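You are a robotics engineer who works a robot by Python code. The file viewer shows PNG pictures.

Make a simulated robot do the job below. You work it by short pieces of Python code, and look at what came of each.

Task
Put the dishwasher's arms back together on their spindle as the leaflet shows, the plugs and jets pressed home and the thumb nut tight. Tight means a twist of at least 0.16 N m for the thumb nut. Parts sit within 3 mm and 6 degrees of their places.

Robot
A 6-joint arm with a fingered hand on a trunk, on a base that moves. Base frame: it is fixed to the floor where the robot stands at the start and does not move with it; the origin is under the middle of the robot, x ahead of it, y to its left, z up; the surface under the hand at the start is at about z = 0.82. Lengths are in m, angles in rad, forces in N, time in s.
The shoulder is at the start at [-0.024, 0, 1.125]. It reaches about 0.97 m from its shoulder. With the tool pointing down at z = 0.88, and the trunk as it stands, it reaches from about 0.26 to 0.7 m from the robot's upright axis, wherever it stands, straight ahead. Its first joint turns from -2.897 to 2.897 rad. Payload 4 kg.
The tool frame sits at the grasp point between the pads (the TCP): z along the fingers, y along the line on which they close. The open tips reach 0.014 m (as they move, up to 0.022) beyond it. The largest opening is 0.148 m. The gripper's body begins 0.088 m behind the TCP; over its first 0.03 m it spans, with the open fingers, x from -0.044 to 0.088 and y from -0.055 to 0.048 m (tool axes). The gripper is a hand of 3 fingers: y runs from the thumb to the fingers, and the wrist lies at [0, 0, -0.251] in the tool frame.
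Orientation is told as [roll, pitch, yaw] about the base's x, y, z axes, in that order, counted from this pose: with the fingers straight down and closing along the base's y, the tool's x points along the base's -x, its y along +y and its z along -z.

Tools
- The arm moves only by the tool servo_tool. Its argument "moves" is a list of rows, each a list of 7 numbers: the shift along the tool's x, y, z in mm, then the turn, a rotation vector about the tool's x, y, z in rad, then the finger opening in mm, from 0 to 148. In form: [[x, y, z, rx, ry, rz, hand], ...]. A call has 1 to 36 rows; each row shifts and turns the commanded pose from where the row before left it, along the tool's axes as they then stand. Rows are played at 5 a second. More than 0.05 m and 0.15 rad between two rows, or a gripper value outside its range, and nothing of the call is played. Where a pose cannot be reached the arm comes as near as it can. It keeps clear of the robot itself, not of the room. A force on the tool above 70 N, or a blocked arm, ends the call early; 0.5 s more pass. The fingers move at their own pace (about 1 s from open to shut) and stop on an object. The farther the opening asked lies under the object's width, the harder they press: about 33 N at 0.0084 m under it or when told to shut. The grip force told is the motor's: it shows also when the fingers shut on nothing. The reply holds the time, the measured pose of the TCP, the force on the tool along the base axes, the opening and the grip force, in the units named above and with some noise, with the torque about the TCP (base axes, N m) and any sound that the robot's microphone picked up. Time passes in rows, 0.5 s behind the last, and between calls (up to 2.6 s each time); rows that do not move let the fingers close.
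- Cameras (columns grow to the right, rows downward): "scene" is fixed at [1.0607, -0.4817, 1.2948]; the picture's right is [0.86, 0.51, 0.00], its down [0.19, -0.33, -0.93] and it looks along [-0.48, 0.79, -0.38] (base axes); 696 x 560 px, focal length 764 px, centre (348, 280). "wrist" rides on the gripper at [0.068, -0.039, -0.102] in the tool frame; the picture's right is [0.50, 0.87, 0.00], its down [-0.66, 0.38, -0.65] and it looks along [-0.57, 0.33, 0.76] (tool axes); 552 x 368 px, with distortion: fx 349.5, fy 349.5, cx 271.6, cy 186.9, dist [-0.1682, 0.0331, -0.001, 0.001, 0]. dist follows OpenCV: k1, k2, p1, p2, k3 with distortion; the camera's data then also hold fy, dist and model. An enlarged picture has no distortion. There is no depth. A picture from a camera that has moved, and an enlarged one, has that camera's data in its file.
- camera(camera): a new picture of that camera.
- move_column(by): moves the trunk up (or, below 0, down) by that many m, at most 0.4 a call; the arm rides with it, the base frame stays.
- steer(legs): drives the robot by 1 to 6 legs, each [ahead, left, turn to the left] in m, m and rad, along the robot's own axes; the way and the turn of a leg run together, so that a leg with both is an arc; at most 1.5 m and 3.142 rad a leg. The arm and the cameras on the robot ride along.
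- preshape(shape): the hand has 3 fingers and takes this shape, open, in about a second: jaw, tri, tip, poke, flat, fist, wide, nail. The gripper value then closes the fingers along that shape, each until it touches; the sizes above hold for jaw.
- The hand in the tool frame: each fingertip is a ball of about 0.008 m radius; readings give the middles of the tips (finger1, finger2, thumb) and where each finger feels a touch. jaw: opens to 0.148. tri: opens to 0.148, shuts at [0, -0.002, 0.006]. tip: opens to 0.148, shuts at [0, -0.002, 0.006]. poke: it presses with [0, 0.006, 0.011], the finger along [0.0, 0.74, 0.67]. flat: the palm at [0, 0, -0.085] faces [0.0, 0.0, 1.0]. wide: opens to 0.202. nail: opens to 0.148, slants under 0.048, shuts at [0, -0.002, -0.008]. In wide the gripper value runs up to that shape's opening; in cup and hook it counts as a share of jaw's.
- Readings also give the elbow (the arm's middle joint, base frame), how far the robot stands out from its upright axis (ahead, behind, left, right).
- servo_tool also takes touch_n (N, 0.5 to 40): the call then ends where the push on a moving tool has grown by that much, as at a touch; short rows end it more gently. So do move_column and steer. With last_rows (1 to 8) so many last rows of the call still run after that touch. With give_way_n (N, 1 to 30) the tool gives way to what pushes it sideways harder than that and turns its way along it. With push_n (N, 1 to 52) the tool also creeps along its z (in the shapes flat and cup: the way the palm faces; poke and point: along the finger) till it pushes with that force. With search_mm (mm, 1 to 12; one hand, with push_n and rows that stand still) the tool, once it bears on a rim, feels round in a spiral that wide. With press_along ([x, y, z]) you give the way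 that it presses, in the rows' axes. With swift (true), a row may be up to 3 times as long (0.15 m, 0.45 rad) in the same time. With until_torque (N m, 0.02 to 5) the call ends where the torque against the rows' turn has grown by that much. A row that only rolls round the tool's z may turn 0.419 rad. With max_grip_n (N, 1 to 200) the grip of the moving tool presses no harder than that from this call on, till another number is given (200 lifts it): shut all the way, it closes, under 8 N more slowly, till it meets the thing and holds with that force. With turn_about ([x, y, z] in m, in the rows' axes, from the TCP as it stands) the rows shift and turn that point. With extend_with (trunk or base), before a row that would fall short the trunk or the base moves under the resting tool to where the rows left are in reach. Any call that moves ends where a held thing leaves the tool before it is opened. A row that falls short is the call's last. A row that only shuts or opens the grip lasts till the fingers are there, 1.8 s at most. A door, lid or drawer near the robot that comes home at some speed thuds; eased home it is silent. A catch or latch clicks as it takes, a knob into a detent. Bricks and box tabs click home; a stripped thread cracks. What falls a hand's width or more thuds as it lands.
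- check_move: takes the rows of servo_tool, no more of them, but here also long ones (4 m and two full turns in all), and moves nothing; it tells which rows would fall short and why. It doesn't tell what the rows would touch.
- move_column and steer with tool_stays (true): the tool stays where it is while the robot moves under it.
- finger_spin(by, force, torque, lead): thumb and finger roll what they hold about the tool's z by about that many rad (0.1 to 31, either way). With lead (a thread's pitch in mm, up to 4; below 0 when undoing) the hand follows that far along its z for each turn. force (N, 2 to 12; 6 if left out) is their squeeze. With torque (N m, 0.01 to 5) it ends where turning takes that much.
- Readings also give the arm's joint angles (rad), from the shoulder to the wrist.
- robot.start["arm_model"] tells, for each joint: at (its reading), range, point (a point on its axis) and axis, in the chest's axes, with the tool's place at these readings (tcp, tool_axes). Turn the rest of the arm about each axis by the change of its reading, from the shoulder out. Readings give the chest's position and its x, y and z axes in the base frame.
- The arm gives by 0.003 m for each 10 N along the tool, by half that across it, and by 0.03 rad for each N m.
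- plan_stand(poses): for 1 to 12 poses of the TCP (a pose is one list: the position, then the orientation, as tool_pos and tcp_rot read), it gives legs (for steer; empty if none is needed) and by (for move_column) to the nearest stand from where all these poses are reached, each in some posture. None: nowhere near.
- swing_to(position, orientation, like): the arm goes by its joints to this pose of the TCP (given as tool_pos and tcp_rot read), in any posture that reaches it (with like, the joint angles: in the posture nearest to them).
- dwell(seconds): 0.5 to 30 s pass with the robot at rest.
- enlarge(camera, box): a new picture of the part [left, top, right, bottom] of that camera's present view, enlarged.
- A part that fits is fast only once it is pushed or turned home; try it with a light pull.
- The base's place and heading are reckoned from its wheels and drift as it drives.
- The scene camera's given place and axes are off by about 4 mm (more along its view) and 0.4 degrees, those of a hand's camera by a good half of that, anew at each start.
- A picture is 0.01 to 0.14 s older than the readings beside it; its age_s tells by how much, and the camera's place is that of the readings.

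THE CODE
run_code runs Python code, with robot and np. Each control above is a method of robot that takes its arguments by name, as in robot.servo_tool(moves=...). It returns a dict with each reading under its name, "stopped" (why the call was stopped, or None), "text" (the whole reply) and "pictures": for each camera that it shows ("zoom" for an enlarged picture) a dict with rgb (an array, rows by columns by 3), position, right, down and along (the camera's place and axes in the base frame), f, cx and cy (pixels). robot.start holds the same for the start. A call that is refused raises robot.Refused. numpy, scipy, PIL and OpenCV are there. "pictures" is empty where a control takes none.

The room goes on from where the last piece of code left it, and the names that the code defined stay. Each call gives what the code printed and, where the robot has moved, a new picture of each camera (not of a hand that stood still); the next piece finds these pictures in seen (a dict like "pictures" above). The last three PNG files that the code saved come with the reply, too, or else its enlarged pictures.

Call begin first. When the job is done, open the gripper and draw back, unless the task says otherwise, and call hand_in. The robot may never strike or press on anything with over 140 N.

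Request:
begin()

```text
The code runs in /workdir/runs/start0.
clock: 0.0
tool_pos: [0.3251, 0.1168, 1.1198]
tcp_rot: [0.0, 0.001, 0.001]
wrist_force: [-0.4, -0.7, 0.7]
wrist_torque: [-0.04, -0.01, 0.02]
width: 0.1481
gripper_force: 0.0
shape: jaw
fingertips: [[0.0712, 0.0403, 0.0065], [-0.0714, 0.0407, 0.0066], [-0.0001, -0.0819, 0.0058]]
joint angles: [-0.356, -0.105, 0.0, 2.04, -0.052, 1.082, -1.192]
elbow: [0.0227, -0.0004, 1.4988]
trunk travel left (down, up): [-0.275, 0.042]
robot x, y, heading: [-0.0014, -0.0001, 0.001]
stands out: [0.408, 0.278, 0.331, 0.26]
chest position: [-0.0544, 0.0001, 1.1284]
chest axes: [[0.9912, 0.0, -0.1322], [0.0, 1.0, 0.0], [0.1322, 0.0, 0.9912]]
at 0 s; pictures: scene, wrist
```

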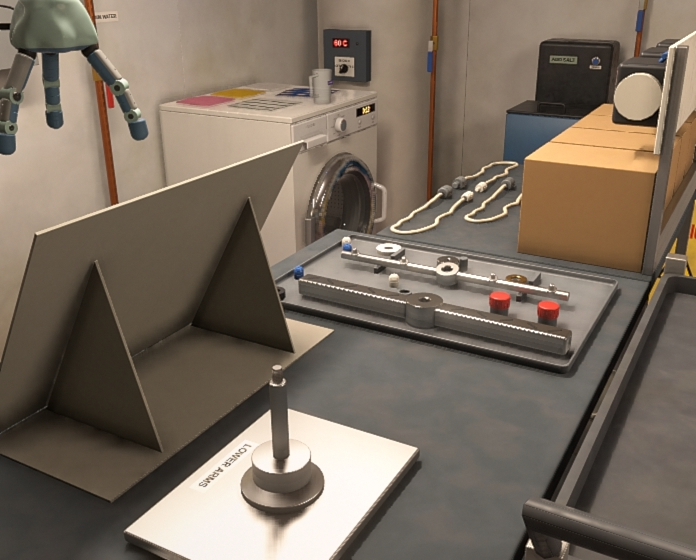

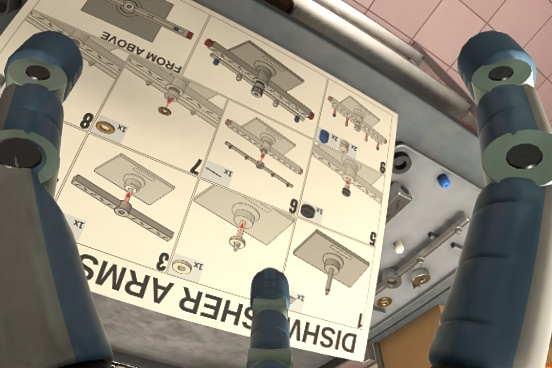

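```python
import json
for k,v in robot.start.items():
    if k not in('pictures','text'): print(k, v)
for c,p in robot.start['pictures'].items():
    print(c,{k:v for k,v in p.items() if k!='rgb'})
r=robot.enlarge(camera='wrist',box=[0,0,400,368])
print(r['text'])
r2=robot.enlarge(camera='scene',box=[270,210,630,390])
```

```text
stopped None
clock 0.0
tool_pos [0.3251, 0.1168, 1.1198]
tcp_rot [0.0, 0.001, 0.001]
wrist_force [-0.4, -0.7, 0.7]
wrist_torque [-0.04, -0.01, 0.02]
width 0.1481
gripper_force 0.0
shape jaw
fingertips [[0.0712, 0.0403, 0.0065], [-0.0714, 0.0407, 0.0066], [-0.0001, -0.0819, 0.0058]]
joint angles [-0.356, -0.105, 0.0, 2.04, -0.052, 1.082, -1.192]
elbow [0.0227, -0.0004, 1.4988]
trunk travel left (down, up) [-0.275, 0.042]
robot x, y, heading [-0.0014, -0.0001, 0.001]
stands out [0.408, 0.278, 0.331, 0.26]
chest position [-0.0544, 0.0001, 1.1284]
chest axes [[0.9912, 0.0, -0.1322], [0.0, 1.0, 0.0], [0.1322, 0.0, 0.9912]]
arm_model {'at': [-0.35622, -0.1042, 0.0, 2.03994, -0.05219, 1.0821, -1.19276], 'range': [[-2.86234, 2.86234], [-1.46608, 2.05949], [0.0, 0.0], [0.03491, 2.56563], [-2.86234, 2.86234], [-2.00713, 2.00713], [-3.00197, 3.00197]], 'point': [[0.03, 0.0, -0.1675], [0.03, 0.0, 0.0], [0.0191, -0.0041, 0.1117], [0.029, -0.0004, 0.3763], [0.1385, 0.0404, 0.3724], [0.3442, 0.1169, 0.2885], [0.3535, 0.1169, 0.2191]], 'axis': [[0.0, 0.0, -1.0], [-0.3488, 0.9372, 0.0], [0.0, 0.0, 0.0], [-0.3488, 0.9372, 0.0], [0.8755, 0.3258, -0.3569], [-0.3658, 0.9294, -0.0488], [0.1322, 0.0, -0.9912]], 'slides': [False, False, False, False, False, False, False], 'tcp': [0.3774, 0.1169, 0.04], 'tool_axes': [[-0.9912, 0.0001, -0.1322], [0.0001, 1.0, 0.0], [0.1322, 0.0, -0.9912]]}
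scene {'position': array([ 1.0607, -0.4817,  1.2948]), 'right': array([0.8577, 0.5141, 0.    ]), 'down': array([ 0.1948, -0.325 , -0.9254]), 'along': array([-0.4758,  0.7938, -0.3789]), 'f': 764.4, 'cx': 348.0, 'cy': 280.0, 'age_s': 0.03}
wrist {'position': array([0.2575, 0.0777, 1.2201]), 'right': array([-5.002e-01,  8.660e-01, -1.000e-04]), 'down': array([0.6547, 0.3783, 0.6544]), 'along': array([ 0.5667,  0.3273, -0.7562]), 'f': 349.5, 'cx': 271.6, 'cy': 186.9, 'fy': 349.5, 'dist': array([-0.1682,  0.0331, -0.001 ,  0.001 ,  0.    ]), 'model': 'radial', 'age_s': 0.029}
0.85 times; it has an f, cx and cy of its own
at 0 s; pictures: 002_zoom.png, 003_zoom.png
```

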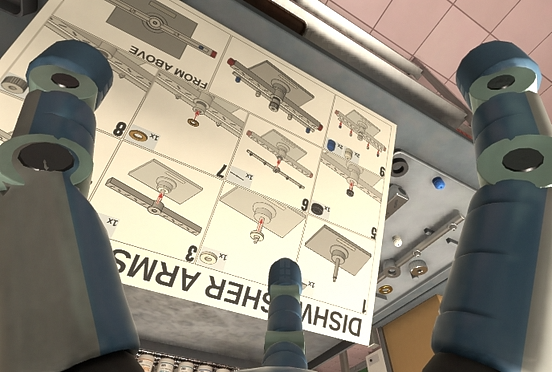

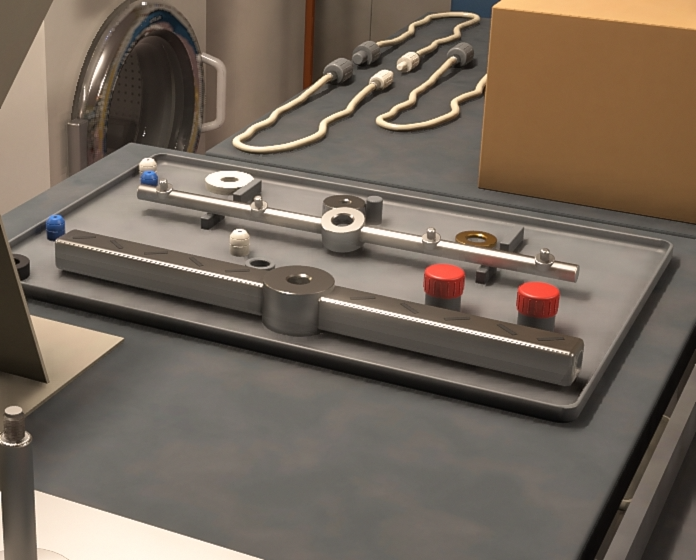

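```python
from PIL import Image
import cv2
def zoom(cam,box,name=None,rot=0):
    r=robot.enlarge(camera=cam,box=[int(b) for b in box])
    p=r['pictures']['zoom']
    if name:
        im=Image.fromarray(p['rgb'])
        if rot: im=im.rotate(rot,expand=True,resample=Image.BICUBIC)
        im.save(name)
    return p
def zooms(cam,boxes,name,rot=0,cols=2):
    ims=[]
    for b in boxes:
        p=zoom(cam,b)
        im=Image.fromarray(p['rgb'])
        if rot: im=im.rotate(rot,expand=True,resample=Image.BICUBIC)
        ims.append(im)
    w=max(i.width for i in ims);h=max(i.height for i in ims)
    rows=(len(ims)+cols-1)//cols
    out=Image.new('RGB',(w*cols,h*rows))
    for k,i in enumerate(ims): out.paste(i,((k%cols)*w,(k//cols)*h))
    out.save(name)
zooms('wrist',[[270,215,400,330],[165,180,300,290],[70,140,200,260],[290,130,400,230]],'a.png',180)
zooms('wrist',[[200,100,330,210],[90,50,230,160],[310,75,400,165],[180,15,330,130]],'b.png',180)
```

```text
at 0 s; pictures: a.png, b.png
```

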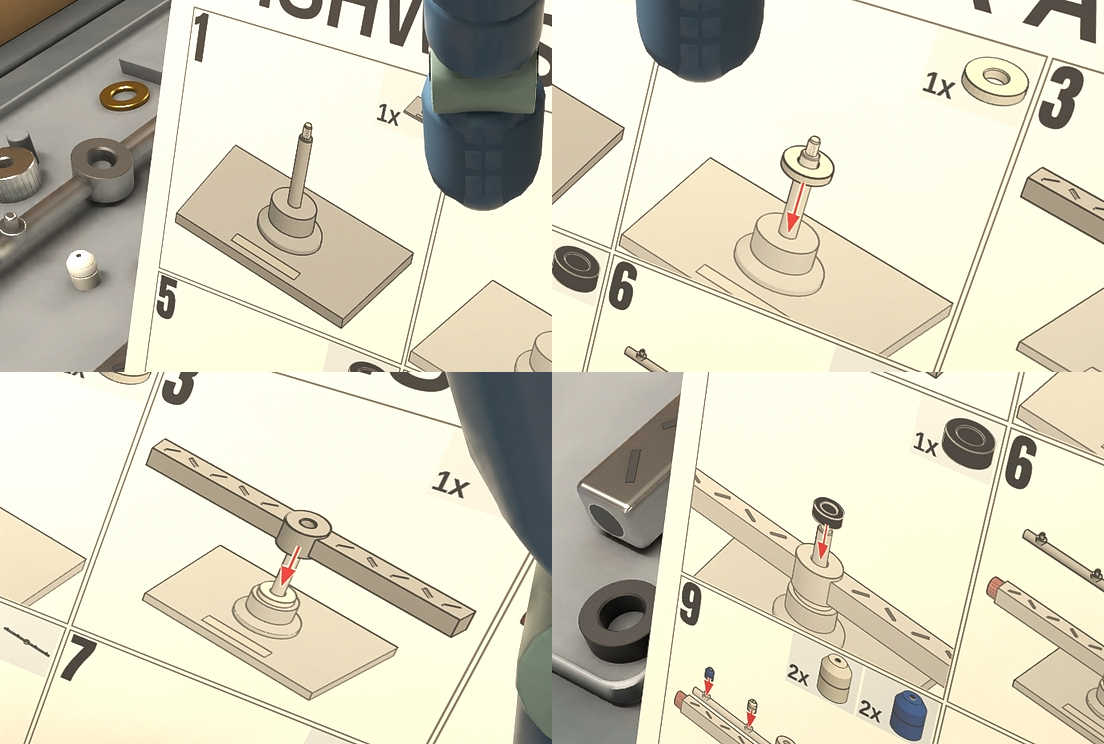

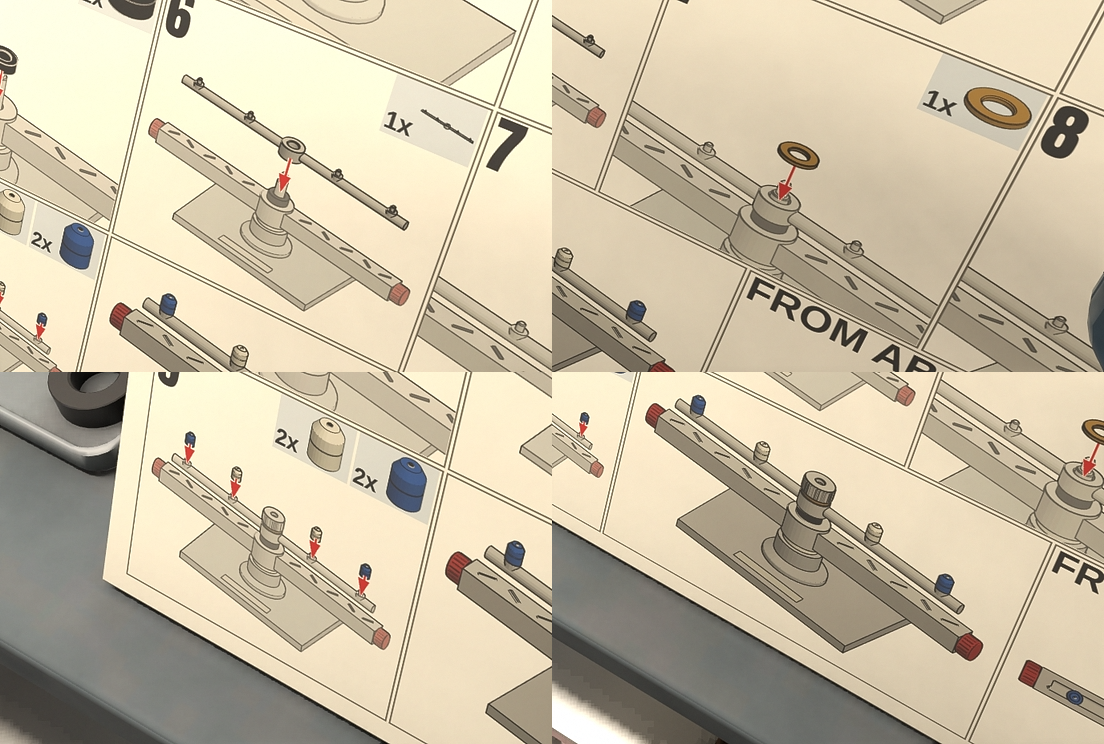

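```python
from scipy.spatial.transform import Rotation as Rot
np.set_printoptions(precision=4,suppress=True,linewidth=150)
R0=np.diag([-1.,1,-1])
def rpy2R(r): return Rot.from_euler('xyz',r).as_matrix()@R0
def R2rpy(R): return Rot.from_matrix(R@R0).as_euler('xyz')
def ray(p,u,v):
    if 'dist' in p and p.get('dist') is not None:
        K=np.array([[p['f'],0,p['cx']],[0,p.get('fy',p['f']),p['cy']],[0,0,1]])
        x,y=cv2.undistortPointsIter(np.array([[[u,v]]],float),K,np.array(p['dist']),None,None,(3,50,1e-9))[0,0]
    else:
        x=(u-p['cx'])/p['f'];y=(v-p['cy'])/p['f']
    d=np.array(p['along'])+x*np.array(p['right'])+y*np.array(p['down'])
    return np.array(p['position']),d/np.linalg.norm(d)
def onz(p,u,v,z):
    o,d=ray(p,u,v); return o+d*(z-o[2])/d[2]
def proj(p,X):
    X=np.atleast_2d(X)-p['position']
    z=X@p['along'];x=X@p['right']/z;y=X@p['down']/z
    if p.get('dist') is not None:
        k1,k2,p1,p2,k3=p['dist'];r2=x*x+y*y;s=1+k1*r2+k2*r2**2+k3*r2**3
        x,y=x*s+2*p1*x*y+p2*(r2+2*x*x),y*s+p1*(r2+2*y*y)+2*p2*x*y
    return np.squeeze(np.stack([p['cx']+p['f']*x,p['cy']+p.get('fy',p['f'])*y],-1))
def tri(rays):
    A=np.zeros((3,3));b=np.zeros(3)
    for o,d in rays:
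        M=np.eye(3)-np.outer(d,d);A+=M;b+=M@o
    X=np.linalg.solve(A,b)
    return X,[round(float(np.linalg.norm(np.cross(X-o,d))*1000),2) for o,d in rays]
S=robot.start['pictures']['scene'];W0=robot.start['pictures']['wrist']
for n,(u,v,z) in dict(spbase=(282,485,.83),plateA=(127,535,.83),plateB=(418,449,.83),plateC=(280,404,.83),trayFR=(572,372,.83),trayBR=(620,282,.83),trayBL=(340,230,.83),hub=(423,298,.85),armL=(300,278,.845),armR=(570,333,.845),stand1=(112,499,.822),stand2=(333,331,.822),stand3=(0,451,.822),box=(519,250,.82)).items():
    print(n,onz(S,u,v,z))
print(tri([ray(S,394,279),ray(W0,398,247)]))
print(tri([ray(S,299,271),ray(W0,444,181)]))
print(tri([ray(S,305,142),ray(W0,363,361)]))
print(robot.start['text'])
```

```text
spbase [0.6919 0.0092 0.83  ]
plateA [ 0.6154 -0.1189  0.83  ]
plateB [0.7786 0.1309 0.83  ]
plateC [0.6034 0.1292 0.83  ]
trayFR [0.8701 0.3766 0.83  ]
trayBR [0.8534 0.7078 0.83  ]
trayBL [0.3344 0.7004 0.83  ]
hub [0.631 0.447 0.85 ]
armL [0.4273 0.4291 0.845 ]
armR [0.8443 0.4529 0.845 ]
stand1 [ 0.558  -0.0838  0.822 ]
stand2 [0.5461 0.3359 0.822 ]
stand3 [ 0.3968 -0.0887  0.822 ]
box [0.6566 0.7955 0.82  ]
(array([0.5528, 0.5036, 0.8417]), [2.02, 2.02])
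(array([0.4053, 0.457 , 0.8417]), [1.3, 1.3])
(array([0.5105, 0.3284, 1.0862]), [0.28, 0.28])
clock: 0.0
tool_pos: [0.3251, 0.1168, 1.1198]
tcp_rot: [0.0, 0.001, 0.001]
wrist_force: [-0.4, -0.7, 0.7]
wrist_torque: [-0.04, -0.01, 0.02]
width: 0.1481
gripper_force: 0.0
shape: jaw
fingertips: [[0.0712, 0.0403, 0.0065], [-0.0714, 0.0407, 0.0066], [-0.0001, -0.0819, 0.0058]]
joint angles: [-0.356, -0.105, 0.0, 2.04, -0.052, 1.082, -1.192]
elbow: [0.0227, -0.0004, 1.4988]
trunk travel left (down, up): [-0.275, 0.042]
robot x, y, heading: [-0.0014, -0.0001, 0.001]
stands out: [0.408, 0.278, 0.331, 0.26]
chest position: [-0.0544, 0.0001, 1.1284]
chest axes: [[0.9912, 0.0, -0.1322], [0.0, 1.0, 0.0], [0.1322, 0.0, 0.9912]]
at 0 s; pictures: none, as the robot has not moved
```

```python
class St: pass
st=St(); st.r=robot.start; st.hand=148.
def upd(r):
    if 'tool_pos' in r: st.r=r
    return r
def pose(): return np.array(st.r['tool_pos']),rpy2R(st.r['tcp_rot'])
def brief(r=None):
    r=r or st.r
    print('t',r.get('clock'),'pos',r['tool_pos'],'rot',r['tcp_rot'],'F',r['wrist_force'],'T',r['wrist_torque'],'w',r['width'],'g',r['gripper_force'],'stop',r['stopped'])
def mkrows(p0,Ra,p1,Rb,hand,step=0.03,astep=0.12,nmin=1):
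    rv=Rot.from_matrix(Ra.T@Rb).as_rotvec()
    n=max(nmin,int(np.ceil(np.linalg.norm(p1-p0)/step)),int(np.ceil(np.linalg.norm(rv)/astep)))
    rows=[];R=Ra.copy();dR=Rot.from_rotvec(rv/n).as_matrix()
    for i in range(n):
        d=R.T@(p1-p0)/n*1000
        rows.append([float(x) for x in (*d,*(rv/n),hand)]);R=R@dR
    return rows
def path(wps,hand=None,step=0.03,astep=0.12):
    p,R=pose();rows=[]
    hand=st.hand if hand is None else hand
    for q,Q in wps:
        q=p if q is None else np.array(q,float)
        Q=R if Q is None else (np.array(Q) if np.ndim(Q)==2 else rpy2R(Q))
        rows+=mkrows(p,R,q,Q,hand,step,astep);p,R=q,Q
    return rows
def servo(rows,quiet=False,**kw):
    for i in range(0,len(rows),36):
        r=upd(robot.servo_tool(moves=rows[i:i+36],**kw)); st.hand=rows[i:i+36][-1][6]
        if r['stopped']: break
    if not quiet: brief()
    return r
def go(p=None,R=None,hand=None,step=0.03,astep=0.12,quiet=False,**kw):
    return servo(path([(p,R)],hand,step,astep),quiet=quiet,**kw)
def chk(wps):
    rows=path(wps,step=0.5,astep=1.0)
    print(robot.check_move(moves=rows)['text'])
r=go([0.30,0.02,1.13],[0,0,-0.52])
print(r['text'])
```

```text
t 1.5 pos [0.2989, 0.0201, 1.1278] rot [0.002, -0.002, -0.524] F [-1.1, 0.2, -1.2] T [0.06, -0.02, 0.03] w 0.1481 g 0.1 stop None
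clock: 1.5
tool_pos: [0.2989, 0.0201, 1.1278]
tcp_rot: [0.002, -0.002, -0.524]
wrist_force: [-1.1, 0.2, -1.2]
wrist_torque: [0.06, -0.02, 0.03]
width: 0.1481
gripper_force: 0.1
shape: jaw
fingertips: [[0.0712, 0.0403, 0.0065], [-0.0714, 0.0407, 0.0066], [-0.0001, -0.0819, 0.0058]]
joint angles: [-0.066, -0.237, 0.0, 2.147, -0.009, 1.1, -0.979]
elbow: [-0.0282, -0.0054, 1.5038]
joints allow a turn about the tool's z of: [3.84, -1.92]
trunk travel left (down, up): [-0.275, 0.042]
robot x, y, heading: [-0.0014, -0.0001, 0.001]
stands out: [0.39, 0.278, 0.331, 0.26]
chest position: [-0.0546, 0.0002, 1.1284]
chest axes: [[0.9912, 0.0, -0.1321], [0.0, 1.0, -0.0001], [0.1321, 0.0001, 0.9912]]
at 2 s; pictures: scene, wrist
```

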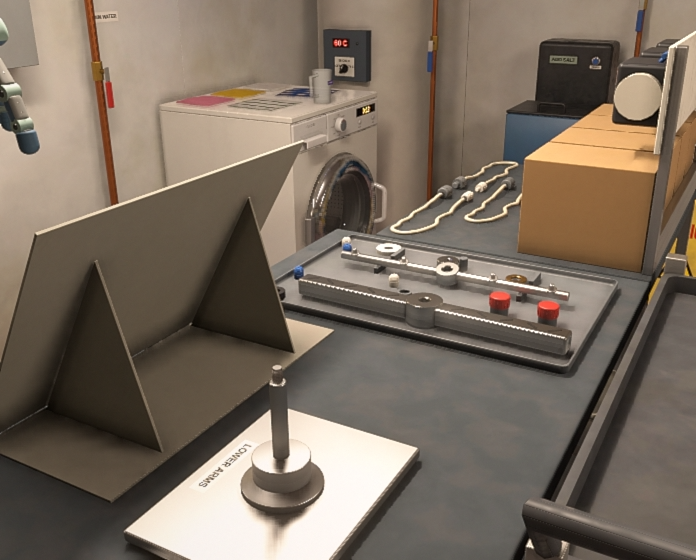

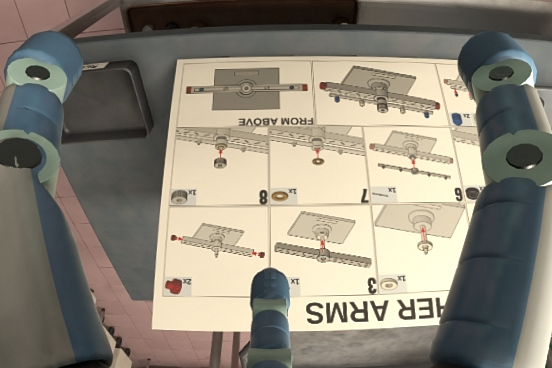

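```python
zooms('wrist',[[155,200,280,300],[160,120,275,210],[170,55,320,130],[310,55,445,130]],'a.png',180)
zooms('wrist',[[265,200,380,300],[265,120,370,210],[360,120,470,210],[365,200,470,300]],'b.png',180)
zoom('wrist',[20,20,200,160],'c.png',180);
```

```text
at 2 s; pictures: a.png, b.png, c.png
```

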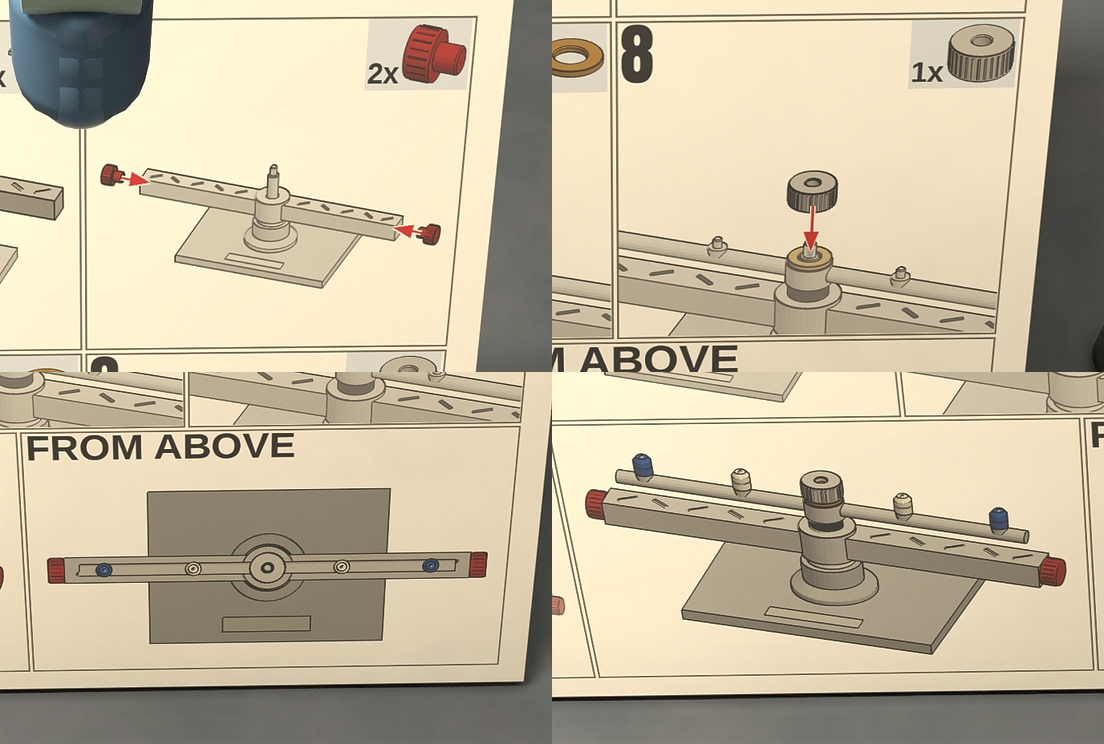

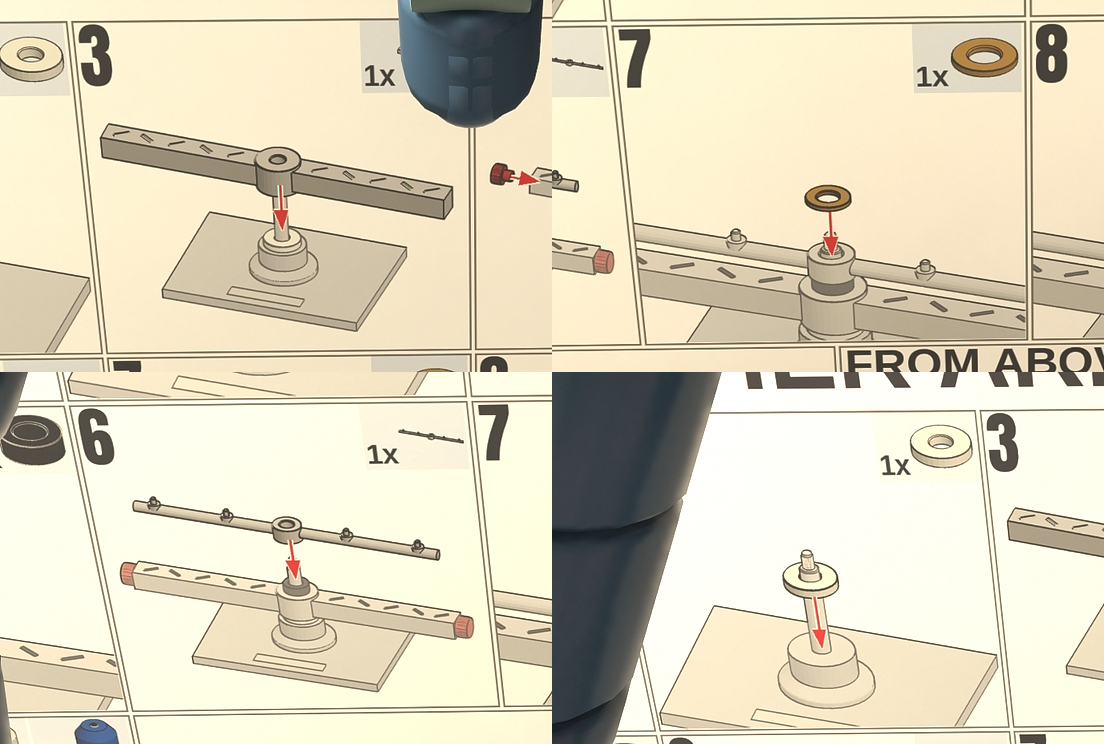

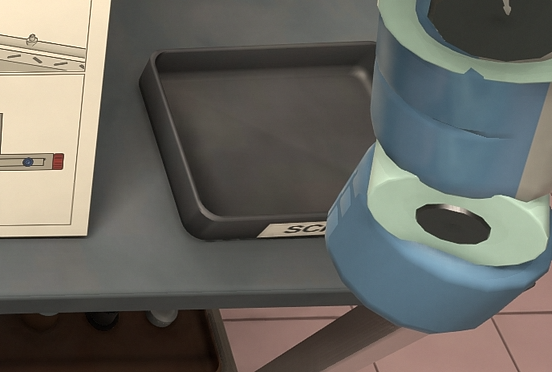

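```python
W=seen['wrist']
for u,v in [(200,38),(400,30),(120,300),(75,170),(178,60),(440,58),(135,62),(150,135)]: print((u,v),onz(W,u,v,.82))
for nm,ps in dict(sp=[[0.69,0.01,0.86,0,0,0],[0.69,0.01,1.0,0,0,0]],tray=[[0.63,0.45,0.85,0,0,0],[0.8,0.55,0.85,0,0,0]],both=[[0.69,0.01,0.86,0,0,0],[0.63,0.45,0.85,0,0,0]]).items():
    try:
        print(nm,robot.plan_stand(poses=ps)['text'])
    except Exception as e: print(e)
chk([([0.30,0.02,1.2],None),([0.69,0.01,1.2],None),([0.69,0.01,0.86],None)])
chk([([0.30,0.3,1.2],[0,0,0]),([0.4,0.4,1.15],None),([0.63,0.45,0.86],None)])
```

```text
(200, 38) [ 0.3471 -0.0636  0.82  ]
(400, 30) [0.3346 0.1701 0.82  ]
(120, 300) [ 0.9264 -0.332   0.82  ]
(75, 170) [ 0.5424 -0.2898  0.82  ]
(178, 60) [ 0.3733 -0.0936  0.82  ]
(440, 58) [0.3659 0.2287 0.82  ]
(135, 62) [ 0.3737 -0.1484  0.82  ]
(150, 135) [ 0.4807 -0.1509  0.82  ]
sp legs: [[0.075, -0.15, 0.0]]
by: 0.0
tray legs: None
by: None
both legs: None
by: None
would fall short: row 2, 3 (row 2: the arm is stretched; short by 0.069 m and 0.0 rad; another posture of the arm reaches the last pose; with extend_with the robot looks for a place from which the rows are in reach)
fingertips at the last pose, as now bent (base frame): [[0.649, 0.082, 0.855], [0.773, 0.011, 0.855], [0.65, -0.06, 0.855]]
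would fall short: row 3 (row 3: the arm is stretched; short by 0.136 m and 0.0 rad; no clear posture reaches the last pose from here; it does with the base 0.2 m ahead and 0.0 to the left; it does with the tool turned by [0.367, -0.367, 0.0] rad about the base axes; with extend_with the robot looks for a place from which the rows are in reach)
fingertips at the last pose, as now bent (base frame): [[0.558, 0.491, 0.854], [0.7, 0.492, 0.854], [0.63, 0.369, 0.854]]
at 2 s; pictures: scene, wrist
```

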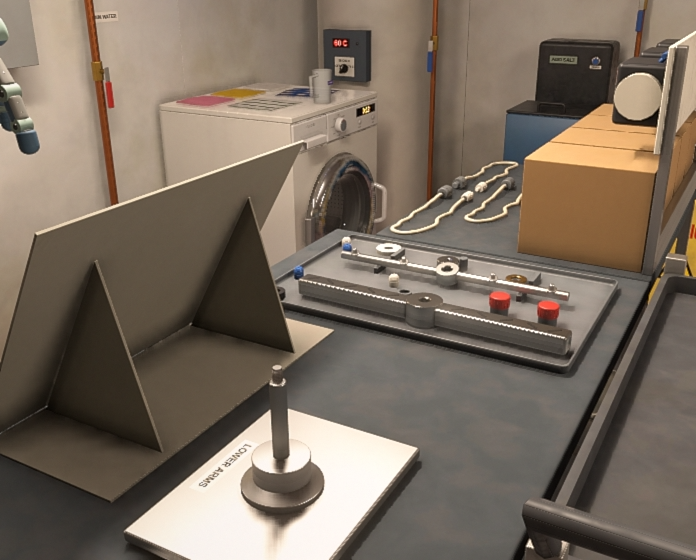

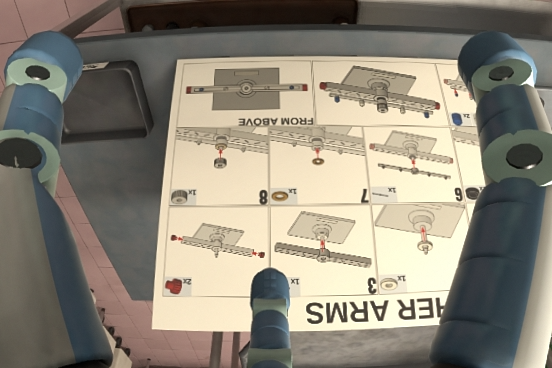

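```python
views={}
def snap(name=None):
    p=robot.camera(camera='wrist')['pictures']['wrist']
    if name: views[name]=p
    return p
def sheet(ps,name,cols=2,rot=0):
    ims=[Image.fromarray(p['rgb'] if isinstance(p,dict) else p) for p in ps]
    if rot: ims=[i.rotate(rot,expand=True) for i in ims]
    w=max(i.width for i in ims);h=max(i.height for i in ims)
    rows=(len(ims)+cols-1)//cols
    out=Image.new('RGB',(w*cols,h*rows))
    for k,i in enumerate(ims): out.paste(i,((k%cols)*w,(k//cols)*h))
    out.save(name)
go([0.32,0.02,1.2],[0,0,-2.09]); snap('right')
go(None,[0,0,-3.4]); snap('back')
go(None,[0,0,-1.5],quiet=True)
go([0.32,0.1,1.2],[0,0,0.9]); snap('left')
go([0.34,0.35,1.2],[0,0,1.05]); snap('left2')
sheet([views[k] for k in('right','back','left','left2')],'a.png')
print(st.r['text'])
```

```text
t 4.7 pos [0.3209, 0.0189, 1.2015] rot [-0.002, -0.002, -2.09] F [0.4, -0.3, 0.0] T [0.02, -0.01, 0.0] w 0.1481 g 0.1 stop None
t 7.4 pos [0.3204, 0.0197, 1.2017] rot [-0.003, -0.002, 2.885] F [0.7, 0.1, 0.4] T [0.01, 0.0, 0.02] w 0.1481 g 0.0 stop None
t 15.3 pos [0.3216, 0.0991, 1.1996] rot [-0.006, 0.004, 0.901] F [0.0, 0.7, -0.2] T [-0.03, 0.03, -0.02] w 0.1481 g 0.1 stop None
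t 17.6 pos [0.3423, 0.3486, 1.2] rot [0.006, 0.009, 1.043] F [-0.5, -0.1, 0.8] T [-0.02, 0.01, -0.04] w 0.1481 g 0.0 stop None
clock: 17.6
tool_pos: [0.3423, 0.3486, 1.2]
tcp_rot: [0.006, 0.009, 1.043]
wrist_force: [-0.5, -0.1, 0.8]
wrist_torque: [-0.02, 0.01, -0.04]
width: 0.1481
gripper_force: 0.0
shape: jaw
fingertips: [[0.0712, 0.0403, 0.0065], [-0.0714, 0.0407, 0.0066], [-0.0001, -0.0819, 0.0058]]
joint angles: [-0.829, 0.246, 0.0, 1.386, -0.094, 1.429, -1.777]
elbow: [0.1082, 0.0971, 1.4645]
joints allow a turn about the tool's z of: [4.712, -1.222]
trunk travel left (down, up): [-0.275, 0.042]
robot x, y, heading: [-0.0014, -0.0001, 0.001]
stands out: [0.423, 0.278, 0.44, 0.26]
chest position: [-0.0542, 0.0002, 1.1284]
chest axes: [[0.9912, -0.0001, -0.1323], [0.0, 1.0, -0.0001], [0.1323, 0.0001, 0.9912]]
at 18 s; pictures: scene, wrist, a.png
```

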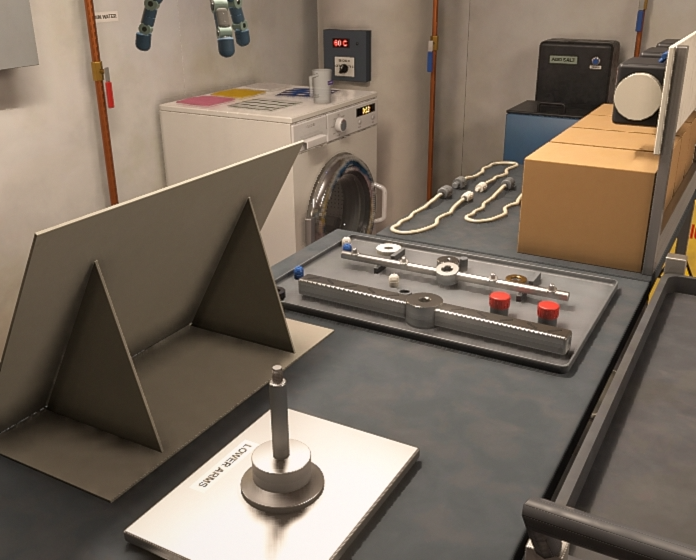

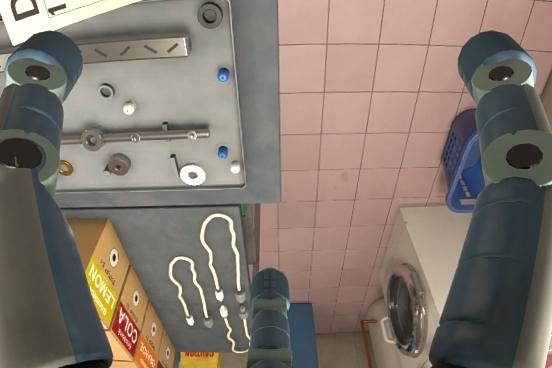

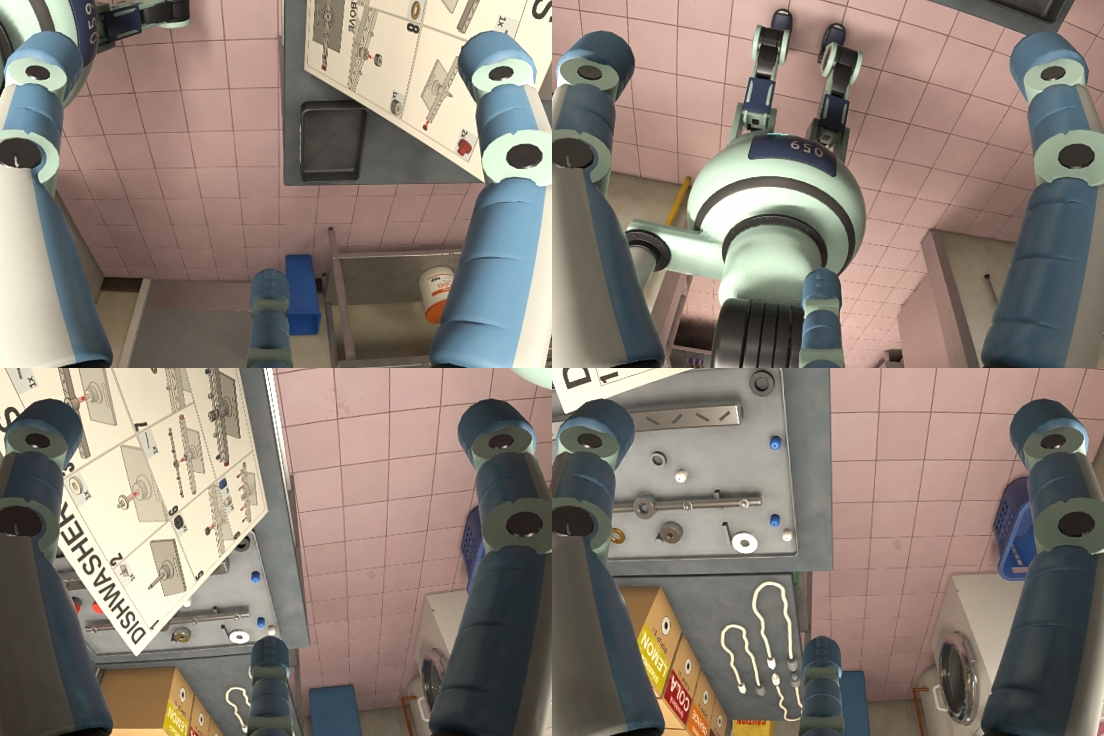

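```python
W=views['left2']
for u,v in [(279,10),(281,202),(100,207)]: print((u,v),onz(W,u,v,.82))
for u,v in [(444,150),(400,208),(470,110)]: print('floorish',(u,v),onz(W,u,v,.0),onz(W,u,v,.3),onz(W,u,v,.85))
W=views['right']
for u,v in [(284,185),(284,40),(470,182)]: print((u,v),onz(W,u,v,.82))
W=views['back']
for u,v in [(230,10),(285,25)]: print('feet',(u,v),onz(W,u,v,.0))
r=go([0.02,0.42,1.2],[0,0,1.05]); print(r['stands out'])
snap('left3')
for p in ([0.63,0.45,0.85],[0.75,0.55,0.85],[0.8,0.55,0.85],[0.7,0.6,0.85],[0.4,0.6,0.85]):
    print(p,robot.plan_stand(poses=[p+[0,0,0]])['text'].replace('\n',' '))
```

```text
(279, 10) [0.3277 0.3794 0.82  ]
(281, 202) [0.3213 0.7223 0.82  ]
(100, 207) [0.6816 0.7327 0.82  ]
floorish (444, 150) [-0.4796  1.1696  0.    ] [-0.2906  0.9626  0.3   ] [0.0559 0.583  0.85  ]
floorish (400, 208) [-0.3497  1.5452  0.    ] [-0.1906  1.2517  0.3   ] [0.1011 0.7136 0.85  ]
floorish (470, 110) [-0.5392  0.9549  0.    ] [-0.3365  0.7973  0.3   ] [0.0352 0.5083 0.85  ]
(284, 185) [ 0.3476 -0.3166  0.82  ]
(284, 40) [ 0.3399 -0.0543  0.82  ]
(470, 182) [ 0.705  -0.3066  0.82  ]
feet (230, 10) [0.0674 0.1068 0.    ]
feet (285, 25) [ 0.0656 -0.0968  0.    ]
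t 18.6 pos [0.2655, 0.3651, 1.1996] rot [0.002, 0.001, 1.05] F [0.9, -0.1, 0.9] T [0.03, -0.02, 0.01] w 0.1481 g 0.0 stop None
[0.348, 0.278, 0.456, 0.26]
[0.63, 0.45, 0.85] legs: [[0.0, 0.375, 0.0]] by: 0.0
[0.75, 0.55, 0.85] legs: None by: None
[0.8, 0.55, 0.85] legs: None by: None
[0.7, 0.6, 0.85] legs: [[0.075, 0.9, 0.0], [0.0, 0.0, 1.571]] by: 0.0
[0.4, 0.6, 0.85] legs: [[0.0, 0.225, 0.0]] by: 0.0
at 19 s; pictures: scene, wrist
```

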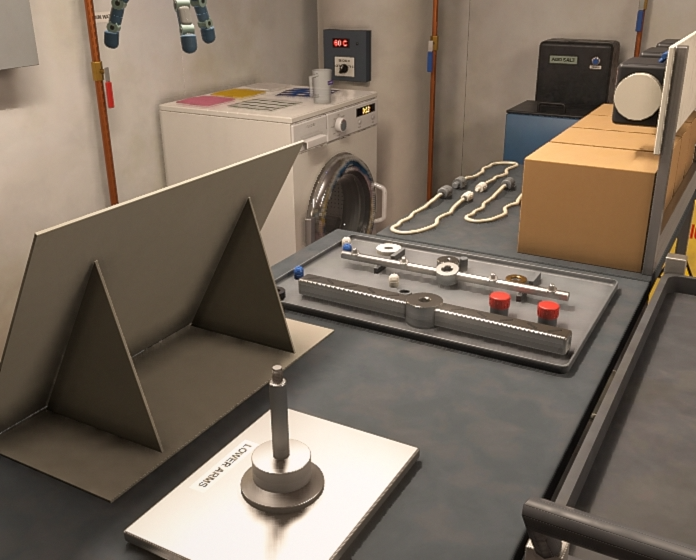

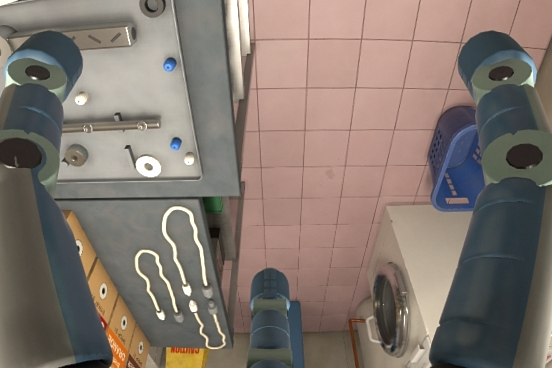

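```python
print(r['text']); print(r.keys())
```

```text
clock: 18.6
tool_pos: [0.2655, 0.3651, 1.1996]
tcp_rot: [0.002, 0.001, 1.05]
wrist_force: [0.9, -0.1, 0.9]
wrist_torque: [0.03, -0.02, 0.01]
width: 0.1481
gripper_force: 0.0
shape: jaw
fingertips: [[0.0712, 0.0403, 0.0065], [-0.0714, 0.0407, 0.0066], [-0.0001, -0.0819, 0.0058]]
joint angles: [-0.981, 0.145, 0.0, 1.55, -0.112, 1.375, -1.623]
elbow: [0.0708, 0.0774, 1.4823]
out of reach, approached as far as the arm can: row 3 (row 3: the arm would meet the robot's body; short by 0.005 m and 0.0 rad)
joints allow a turn about the tool's z of: [4.538, -1.222]
trunk travel left (down, up): [-0.275, 0.042]
robot x, y, heading: [-0.0014, -0.0001, 0.001]
stands out: [0.348, 0.278, 0.456, 0.26]
chest position: [-0.0543, 0.0, 1.1284]
chest axes: [[0.9912, 0.0, -0.1323], [0.0, 1.0, 0.0001], [0.1323, -0.0001, 0.9912]]
dict_keys(['stopped', 'text', 'clock', 'tool_pos', 'tcp_rot', 'wrist_force', 'wrist_torque', 'width', 'gripper_force', 'shape', 'fingertips', 'joint angles', 'elbow', 'out of reach, approached as far as the arm can', "joints allow a turn about the tool's z of", 'trunk travel left (down, up)', 'robot x, y, heading', 'stands out', 'chest position', 'chest axes', 'pictures'])
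at 19 s; pictures: none, as the robot has not moved
```

```python
def brief(r=None):
    r=r or st.r
    print('t',r.get('clock'),'pos',r['tool_pos'],'rot',r['tcp_rot'],'F',r['wrist_force'],'T',r['wrist_torque'],'w',r['width'],'g',r['gripper_force'],'stop',r['stopped'])
    known={'stopped', 'text', 'clock', 'tool_pos', 'tcp_rot', 'wrist_force', 'wrist_torque', 'width', 'gripper_force', 'shape', 'fingertips', 'joint angles', 'elbow', "joints allow a turn about the tool's z of", 'trunk travel left (down, up)', 'robot x, y, heading', 'stands out', 'chest position', 'chest axes', 'pictures'}
    for k in r:
        if k not in known: print('   ',k,':',r[k])
def short(r): return any('out of reach' in k for k in r)
def servo(rows,quiet=False,**kw):
    for i in range(0,len(rows),36):
        r=upd(robot.servo_tool(moves=rows[i:i+36],**kw)); st.hand=rows[i:i+36][-1][6]
        if r['stopped'] or short(r): quiet=False;break
    if not quiet: brief()
    return r
r=servo(path([([0.38,0.15,1.22],[0,0,0.3]),([0.35,-0.2,1.22],[0,0,-1.0]),([0.1,-0.42,1.22],[0,0,-2.2])]));print(r['stands out'],r['joint angles'])
snap('r2')
r=go(None,[0,0,-3.9]); snap('r3');print(r['stands out'])
sheet([views['r2'],views['r3']],'a.png')
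```

```text
t 25.6 pos [0.0987, -0.4213, 1.2199] rot [0.0, 0.003, -2.206] F [0.6, 0.0, 0.7] T [0.01, 0.06, -0.03] w 0.1481 g 0.0 stop None
[0.26, 0.278, 0.331, 0.512] [1.393, 0.115, 0.0, 1.592, 0.134, 1.415, -0.777]
t 29.1 pos [0.097, -0.4199, 1.2192] rot [-0.003, -0.001, 2.384] F [-0.6, 0.4, -0.5] T [0.0, -0.04, 0.0] w 0.1481 g 0.0 stop None
[0.26, 0.278, 0.331, 0.509]
at 29 s; pictures: scene, wrist, a.png
```

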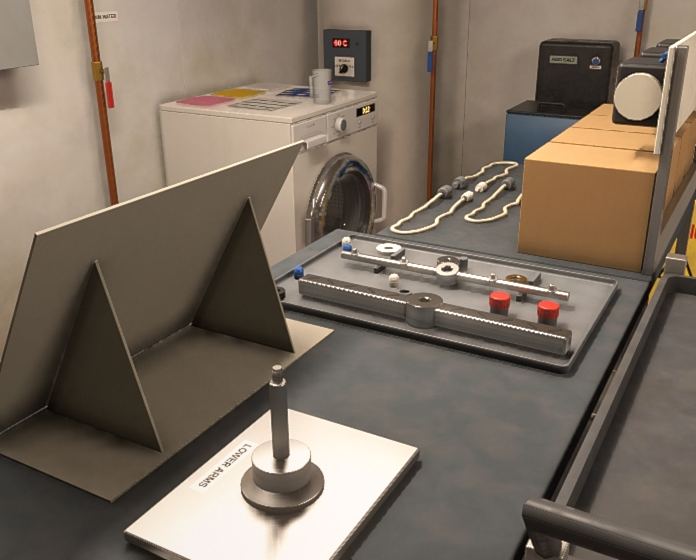

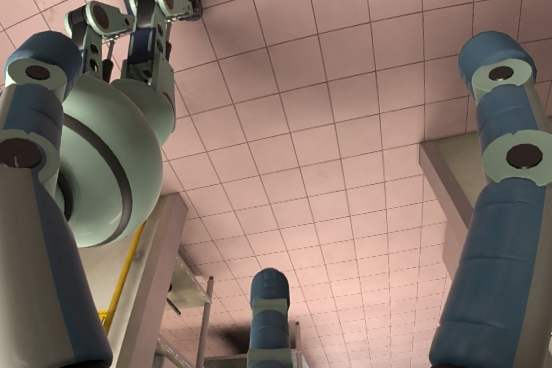

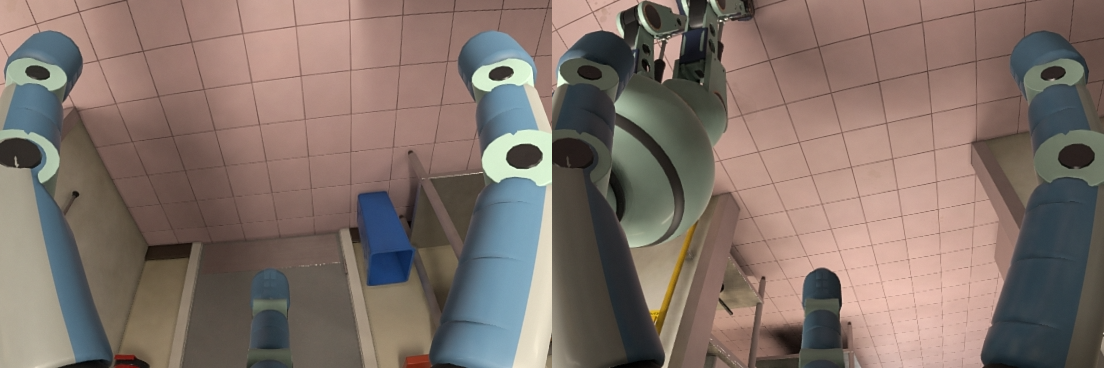

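```python
AM=robot.start['arm_model']
def fk(q,cp=None,ca=None):
    cp=np.array(st.r['chest position'] if cp is None else cp);ca=np.array(st.r['chest axes'] if ca is None else ca)
    R=np.eye(3);t=np.zeros(3);pts=[]
    for i in range(7):
        P=np.array(AM['point'][i]);pts.append(R@P+t)
        a=np.array(AM['axis'][i],float)
        if np.linalg.norm(a)<.1: continue
        Ri=Rot.from_rotvec(a/np.linalg.norm(a)*(q[i]-AM['at'][i])).as_matrix()
        t=R@(P-Ri@P)+t;R=R@Ri
    tcp=R@np.array(AM['tcp'])+t;Rt=R@np.array(AM['tool_axes']).T
    return cp+ca.T@tcp,ca.T@Rt,np.array([cp+ca.T@p for p in pts])
p,R,pts=fk(st.r['joint angles']);print(p,R2rpy(R),st.r['tool_pos'],st.r['tcp_rot']);print(pts,st.r['elbow'])
from scipy.optimize import least_squares
def ik(p,R,cp=None,ca=None,q0=None):
    q0=np.array(st.r['joint angles'] if q0 is None else q0,float)
    idx=[0,1,3,4,5,6]
    lo=np.array([AM['range'][i][0] for i in idx]);hi=np.array([AM['range'][i][1] for i in idx])
    def f(x):
        q=np.zeros(7);q[idx]=x;a,b,_=fk(q,cp,ca)
        return np.r_[a-p,0.3*Rot.from_matrix(b.T@R).as_rotvec()]
    s=least_squares(f,np.clip(q0[idx],lo+1e-3,hi-1e-3),bounds=(lo,hi));q=np.zeros(7);q[idx]=s.x
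    return q,np.linalg.norm(s.fun),fk(q,cp,ca)[2]
r=servo(path([(None,[0,0,-2.2]),([0.35,-0.2,1.22],[0,0,-1.0]),([0.40,0.0,1.22],[0,0,-0.52])]))
r=upd(robot.steer(legs=[[0.0,0.22,0.0],[0.035,0,0]]));print(r['text'])
```

```text
[ 0.0966 -0.4191  1.2184] [-0.0019 -0.0014  2.3845] [0.097, -0.4199, 1.2192] [-0.003, -0.001, 2.384]
[[-0.0468  0.0001  0.9584]
 [-0.0247  0.0001  1.1244]
 [-0.0078 -0.0121  1.2348]
 [ 0.0376 -0.0776  1.4873]
 [ 0.0605 -0.1906  1.5068]
 [ 0.0965 -0.4197  1.4691]
 [ 0.0965 -0.4196  1.399 ]] [0.0374, -0.0762, 1.4872]
t 36.3 pos [0.3975, 0.002, 1.2181] rot [-0.005, 0.002, -0.517] F [-0.2, 0.1, 0.0] T [0.03, -0.03, 0.03] w 0.1481 g 0.0 stop None
clock: 39.7
tool_pos: [0.4344, 0.2259, 1.2184]
tcp_rot: [-0.004, 0.004, -0.523]
wrist_force: [0.3, 0.1, 0.7]
wrist_torque: [0.01, 0.0, 0.0]
width: 0.1481
gripper_force: 0.1
shape: jaw
fingertips: [[0.0712, 0.0403, 0.0065], [-0.0714, 0.0407, 0.0066], [-0.0001, -0.0819, 0.0058]]
joint angles: [-0.005, -0.031, 0.0, 1.651, -0.002, 1.391, -1.047]
elbow: [0.0842, 0.2278, 1.4918]
trunk travel left (down, up): [-0.275, 0.042]
robot x, y, heading: [0.0341, 0.2268, -0.004]
stands out: [0.49, 0.277, 0.331, 0.26]
chest position: [-0.0179, 0.2273, 1.129]
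chest axes: [[0.9911, -0.0045, -0.1333], [0.0046, 1.0, 0.0], [0.1333, -0.0006, 0.9911]]
at 40 s; pictures: scene, wrist
```

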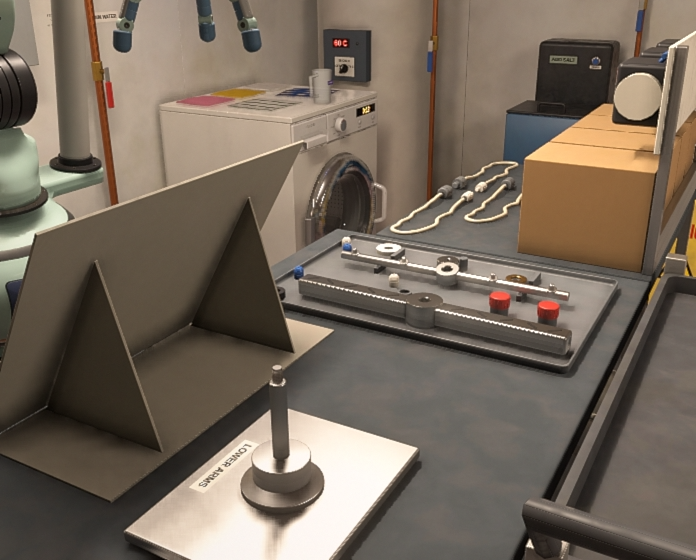

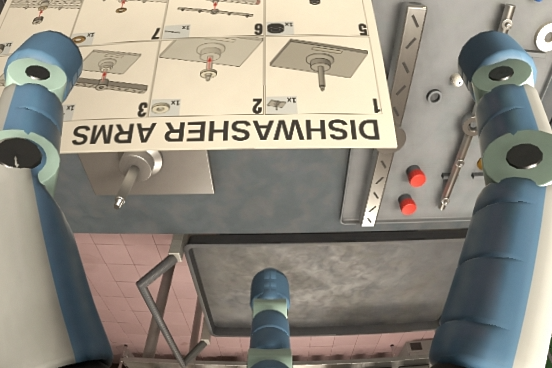

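```python
W=seen['wrist']
print(tri([ray(S,305,142),ray(W,393,148)]));print(tri([ray(S,35,233),ray(W,57,152)]))
print(tri([ray(S,277,367),ray(W,119,204)]))
LA=np.array([0.5105,0.328,1.086]);LB=np.array([0.518,-0.088,1.086]);LC=np.array([0.385,-0.09,0.825]);LD=np.array([0.378,0.326,0.825])
uu,vv=np.meshgrid(np.linspace(0,1,43),np.linspace(0,1,30))
LEAF=(LA+uu.reshape(-1,1)*(LB-LA)+vv.reshape(-1,1)*(LD-LA))
def segd(a,b,P=None):
    P=LEAF if P is None else P
    t=np.clip((P-a)@(b-a)/((b-a)@(b-a)),0,1);return np.linalg.norm(P-a-t[:,None]*(b-a),axis=1).min()
def clear(p,rpy,base=None):
    R=rpy if np.ndim(rpy)==2 else rpy2R(rpy);p=np.array(p,float)
    cp=None if base is None else np.array([base[0]-0.052,base[1],1.129+(base[2] if len(base)>2 else 0)])
    c=np.array(st.r['chest position'] if cp is None else cp)
    q,e,pts=ik(p,R,cp,q0=[-np.arctan2(p[1]-c[1],p[0]-c[0]),.6,0,1.,0,1.2,st.r['joint angles'][6]])
    cam=p+R@np.array([0.068,-0.039,-0.102])
    print(p,R2rpy(R),'err %.4f'%e,'q',q.round(2),'forearm %.3f hand %.3f cam %.3f'%(segd(pts[3],pts[5]),segd(pts[5],p),segd(cam,cam+1e-4)))
for p in ([0.69,0.01,0.87],[0.69,0.01,0.95],[0.69,0.01,1.02],[0.69,-0.16,0.93],[0.69,0.18,0.93],[0.63,0.45,0.84],[0.46,0.64,0.83],[0.41,0.39,0.83],[0.6,0.62,0.83],[0.69,0.6,0.83],[0.37,0.63,0.83],[0.55,0.5,0.83],[0.69,0.25,1.05]):
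    clear(p,[0,0,0])
```

```text
(array([0.5136, 0.3241, 1.0876]), [0.15, 0.15])
(array([ 0.5096, -0.0254,  1.0625]), [49.62, 49.62])
(array([0.6959, 0.0031, 0.9636]), [0.14, 0.14])
[0.69 0.01 0.87] [0. 0. 0.] err 0.0000 q [ 0.31  1.17  0.    0.57  0.04  1.27 -1.89] forearm 0.069 hand 0.174 cam 0.145
[0.69 0.01 0.95] [0. 0. 0.] err 0.0000 q [ 0.31  1.09  0.    0.51  0.04  1.41 -1.89] forearm 0.123 hand 0.174 cam 0.110
[0.69 0.01 1.02] [0. 0. 0.] err 0.0022 q [ 0.32  1.14  0.    0.21  0.04  1.66 -1.89] forearm 0.144 hand 0.173 cam 0.111
[ 0.69 -0.16  0.93] [0. 0. 0.] err 0.0452 q [ 0.52  1.28  0.    0.21  0.07  1.44 -2.1 ] forearm 0.081 hand 0.146 cam 0.161
[0.69 0.18 0.93] [0. 0. 0.] err 0.0000 q [ 0.07  0.93  0.    0.9   0.01  1.19 -1.64] forearm 0.139 hand 0.177 cam 0.121
[0.63 0.45 0.84] [0. 0. 0.] err 0.0000 q [-0.35  0.98  0.    1.07 -0.06  0.96 -1.2 ] forearm 0.106 hand 0.171 cam 0.139
[0.46 0.64 0.83] [0. 0. 0.] err 0.0000 q [-0.75  0.9   0.    1.34 -0.13  0.8  -0.74] forearm 0.276 hand 0.313 cam 0.277
[0.41 0.39 0.83] [0. 0. 0.] err 0.0000 q [-0.39  0.57  0.    2.07 -0.14  0.38 -1.06] forearm 0.107 hand 0.064 cam 0.084
[0.6  0.62 0.83] [0. 0. 0.] err 0.0000 q [-0.59  1.22  0.    0.62 -0.08  1.19 -0.96] forearm 0.199 hand 0.305 cam 0.269
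[0.69 0.6  0.83] [0. 0. 0.] err 0.0394 q [-0.51  1.41  0.    0.21 -0.07  1.32 -1.06] forearm 0.150 hand 0.282 cam 0.288
[0.37 0.63 0.83] [0. 0. 0.] err 0.0000 q [-0.84  0.77  0.    1.67 -0.17  0.62 -0.59] forearm 0.313 hand 0.304 cam 0.289
[0.55 0.5  0.83] [0. 0. 0.] err 0.0000 q [-0.47  0.87  0.    1.37 -0.09  0.78 -1.04] forearm 0.148 hand 0.177 cam 0.141
[0.69 0.25 1.05] [0. 0. 0.] err 0.0000 q [-0.04  0.84  0.    0.72 -0.01  1.45 -1.54] forearm 0.217 hand 0.178 cam 0.128
at 40 s; pictures: none, as the robot has not moved
```

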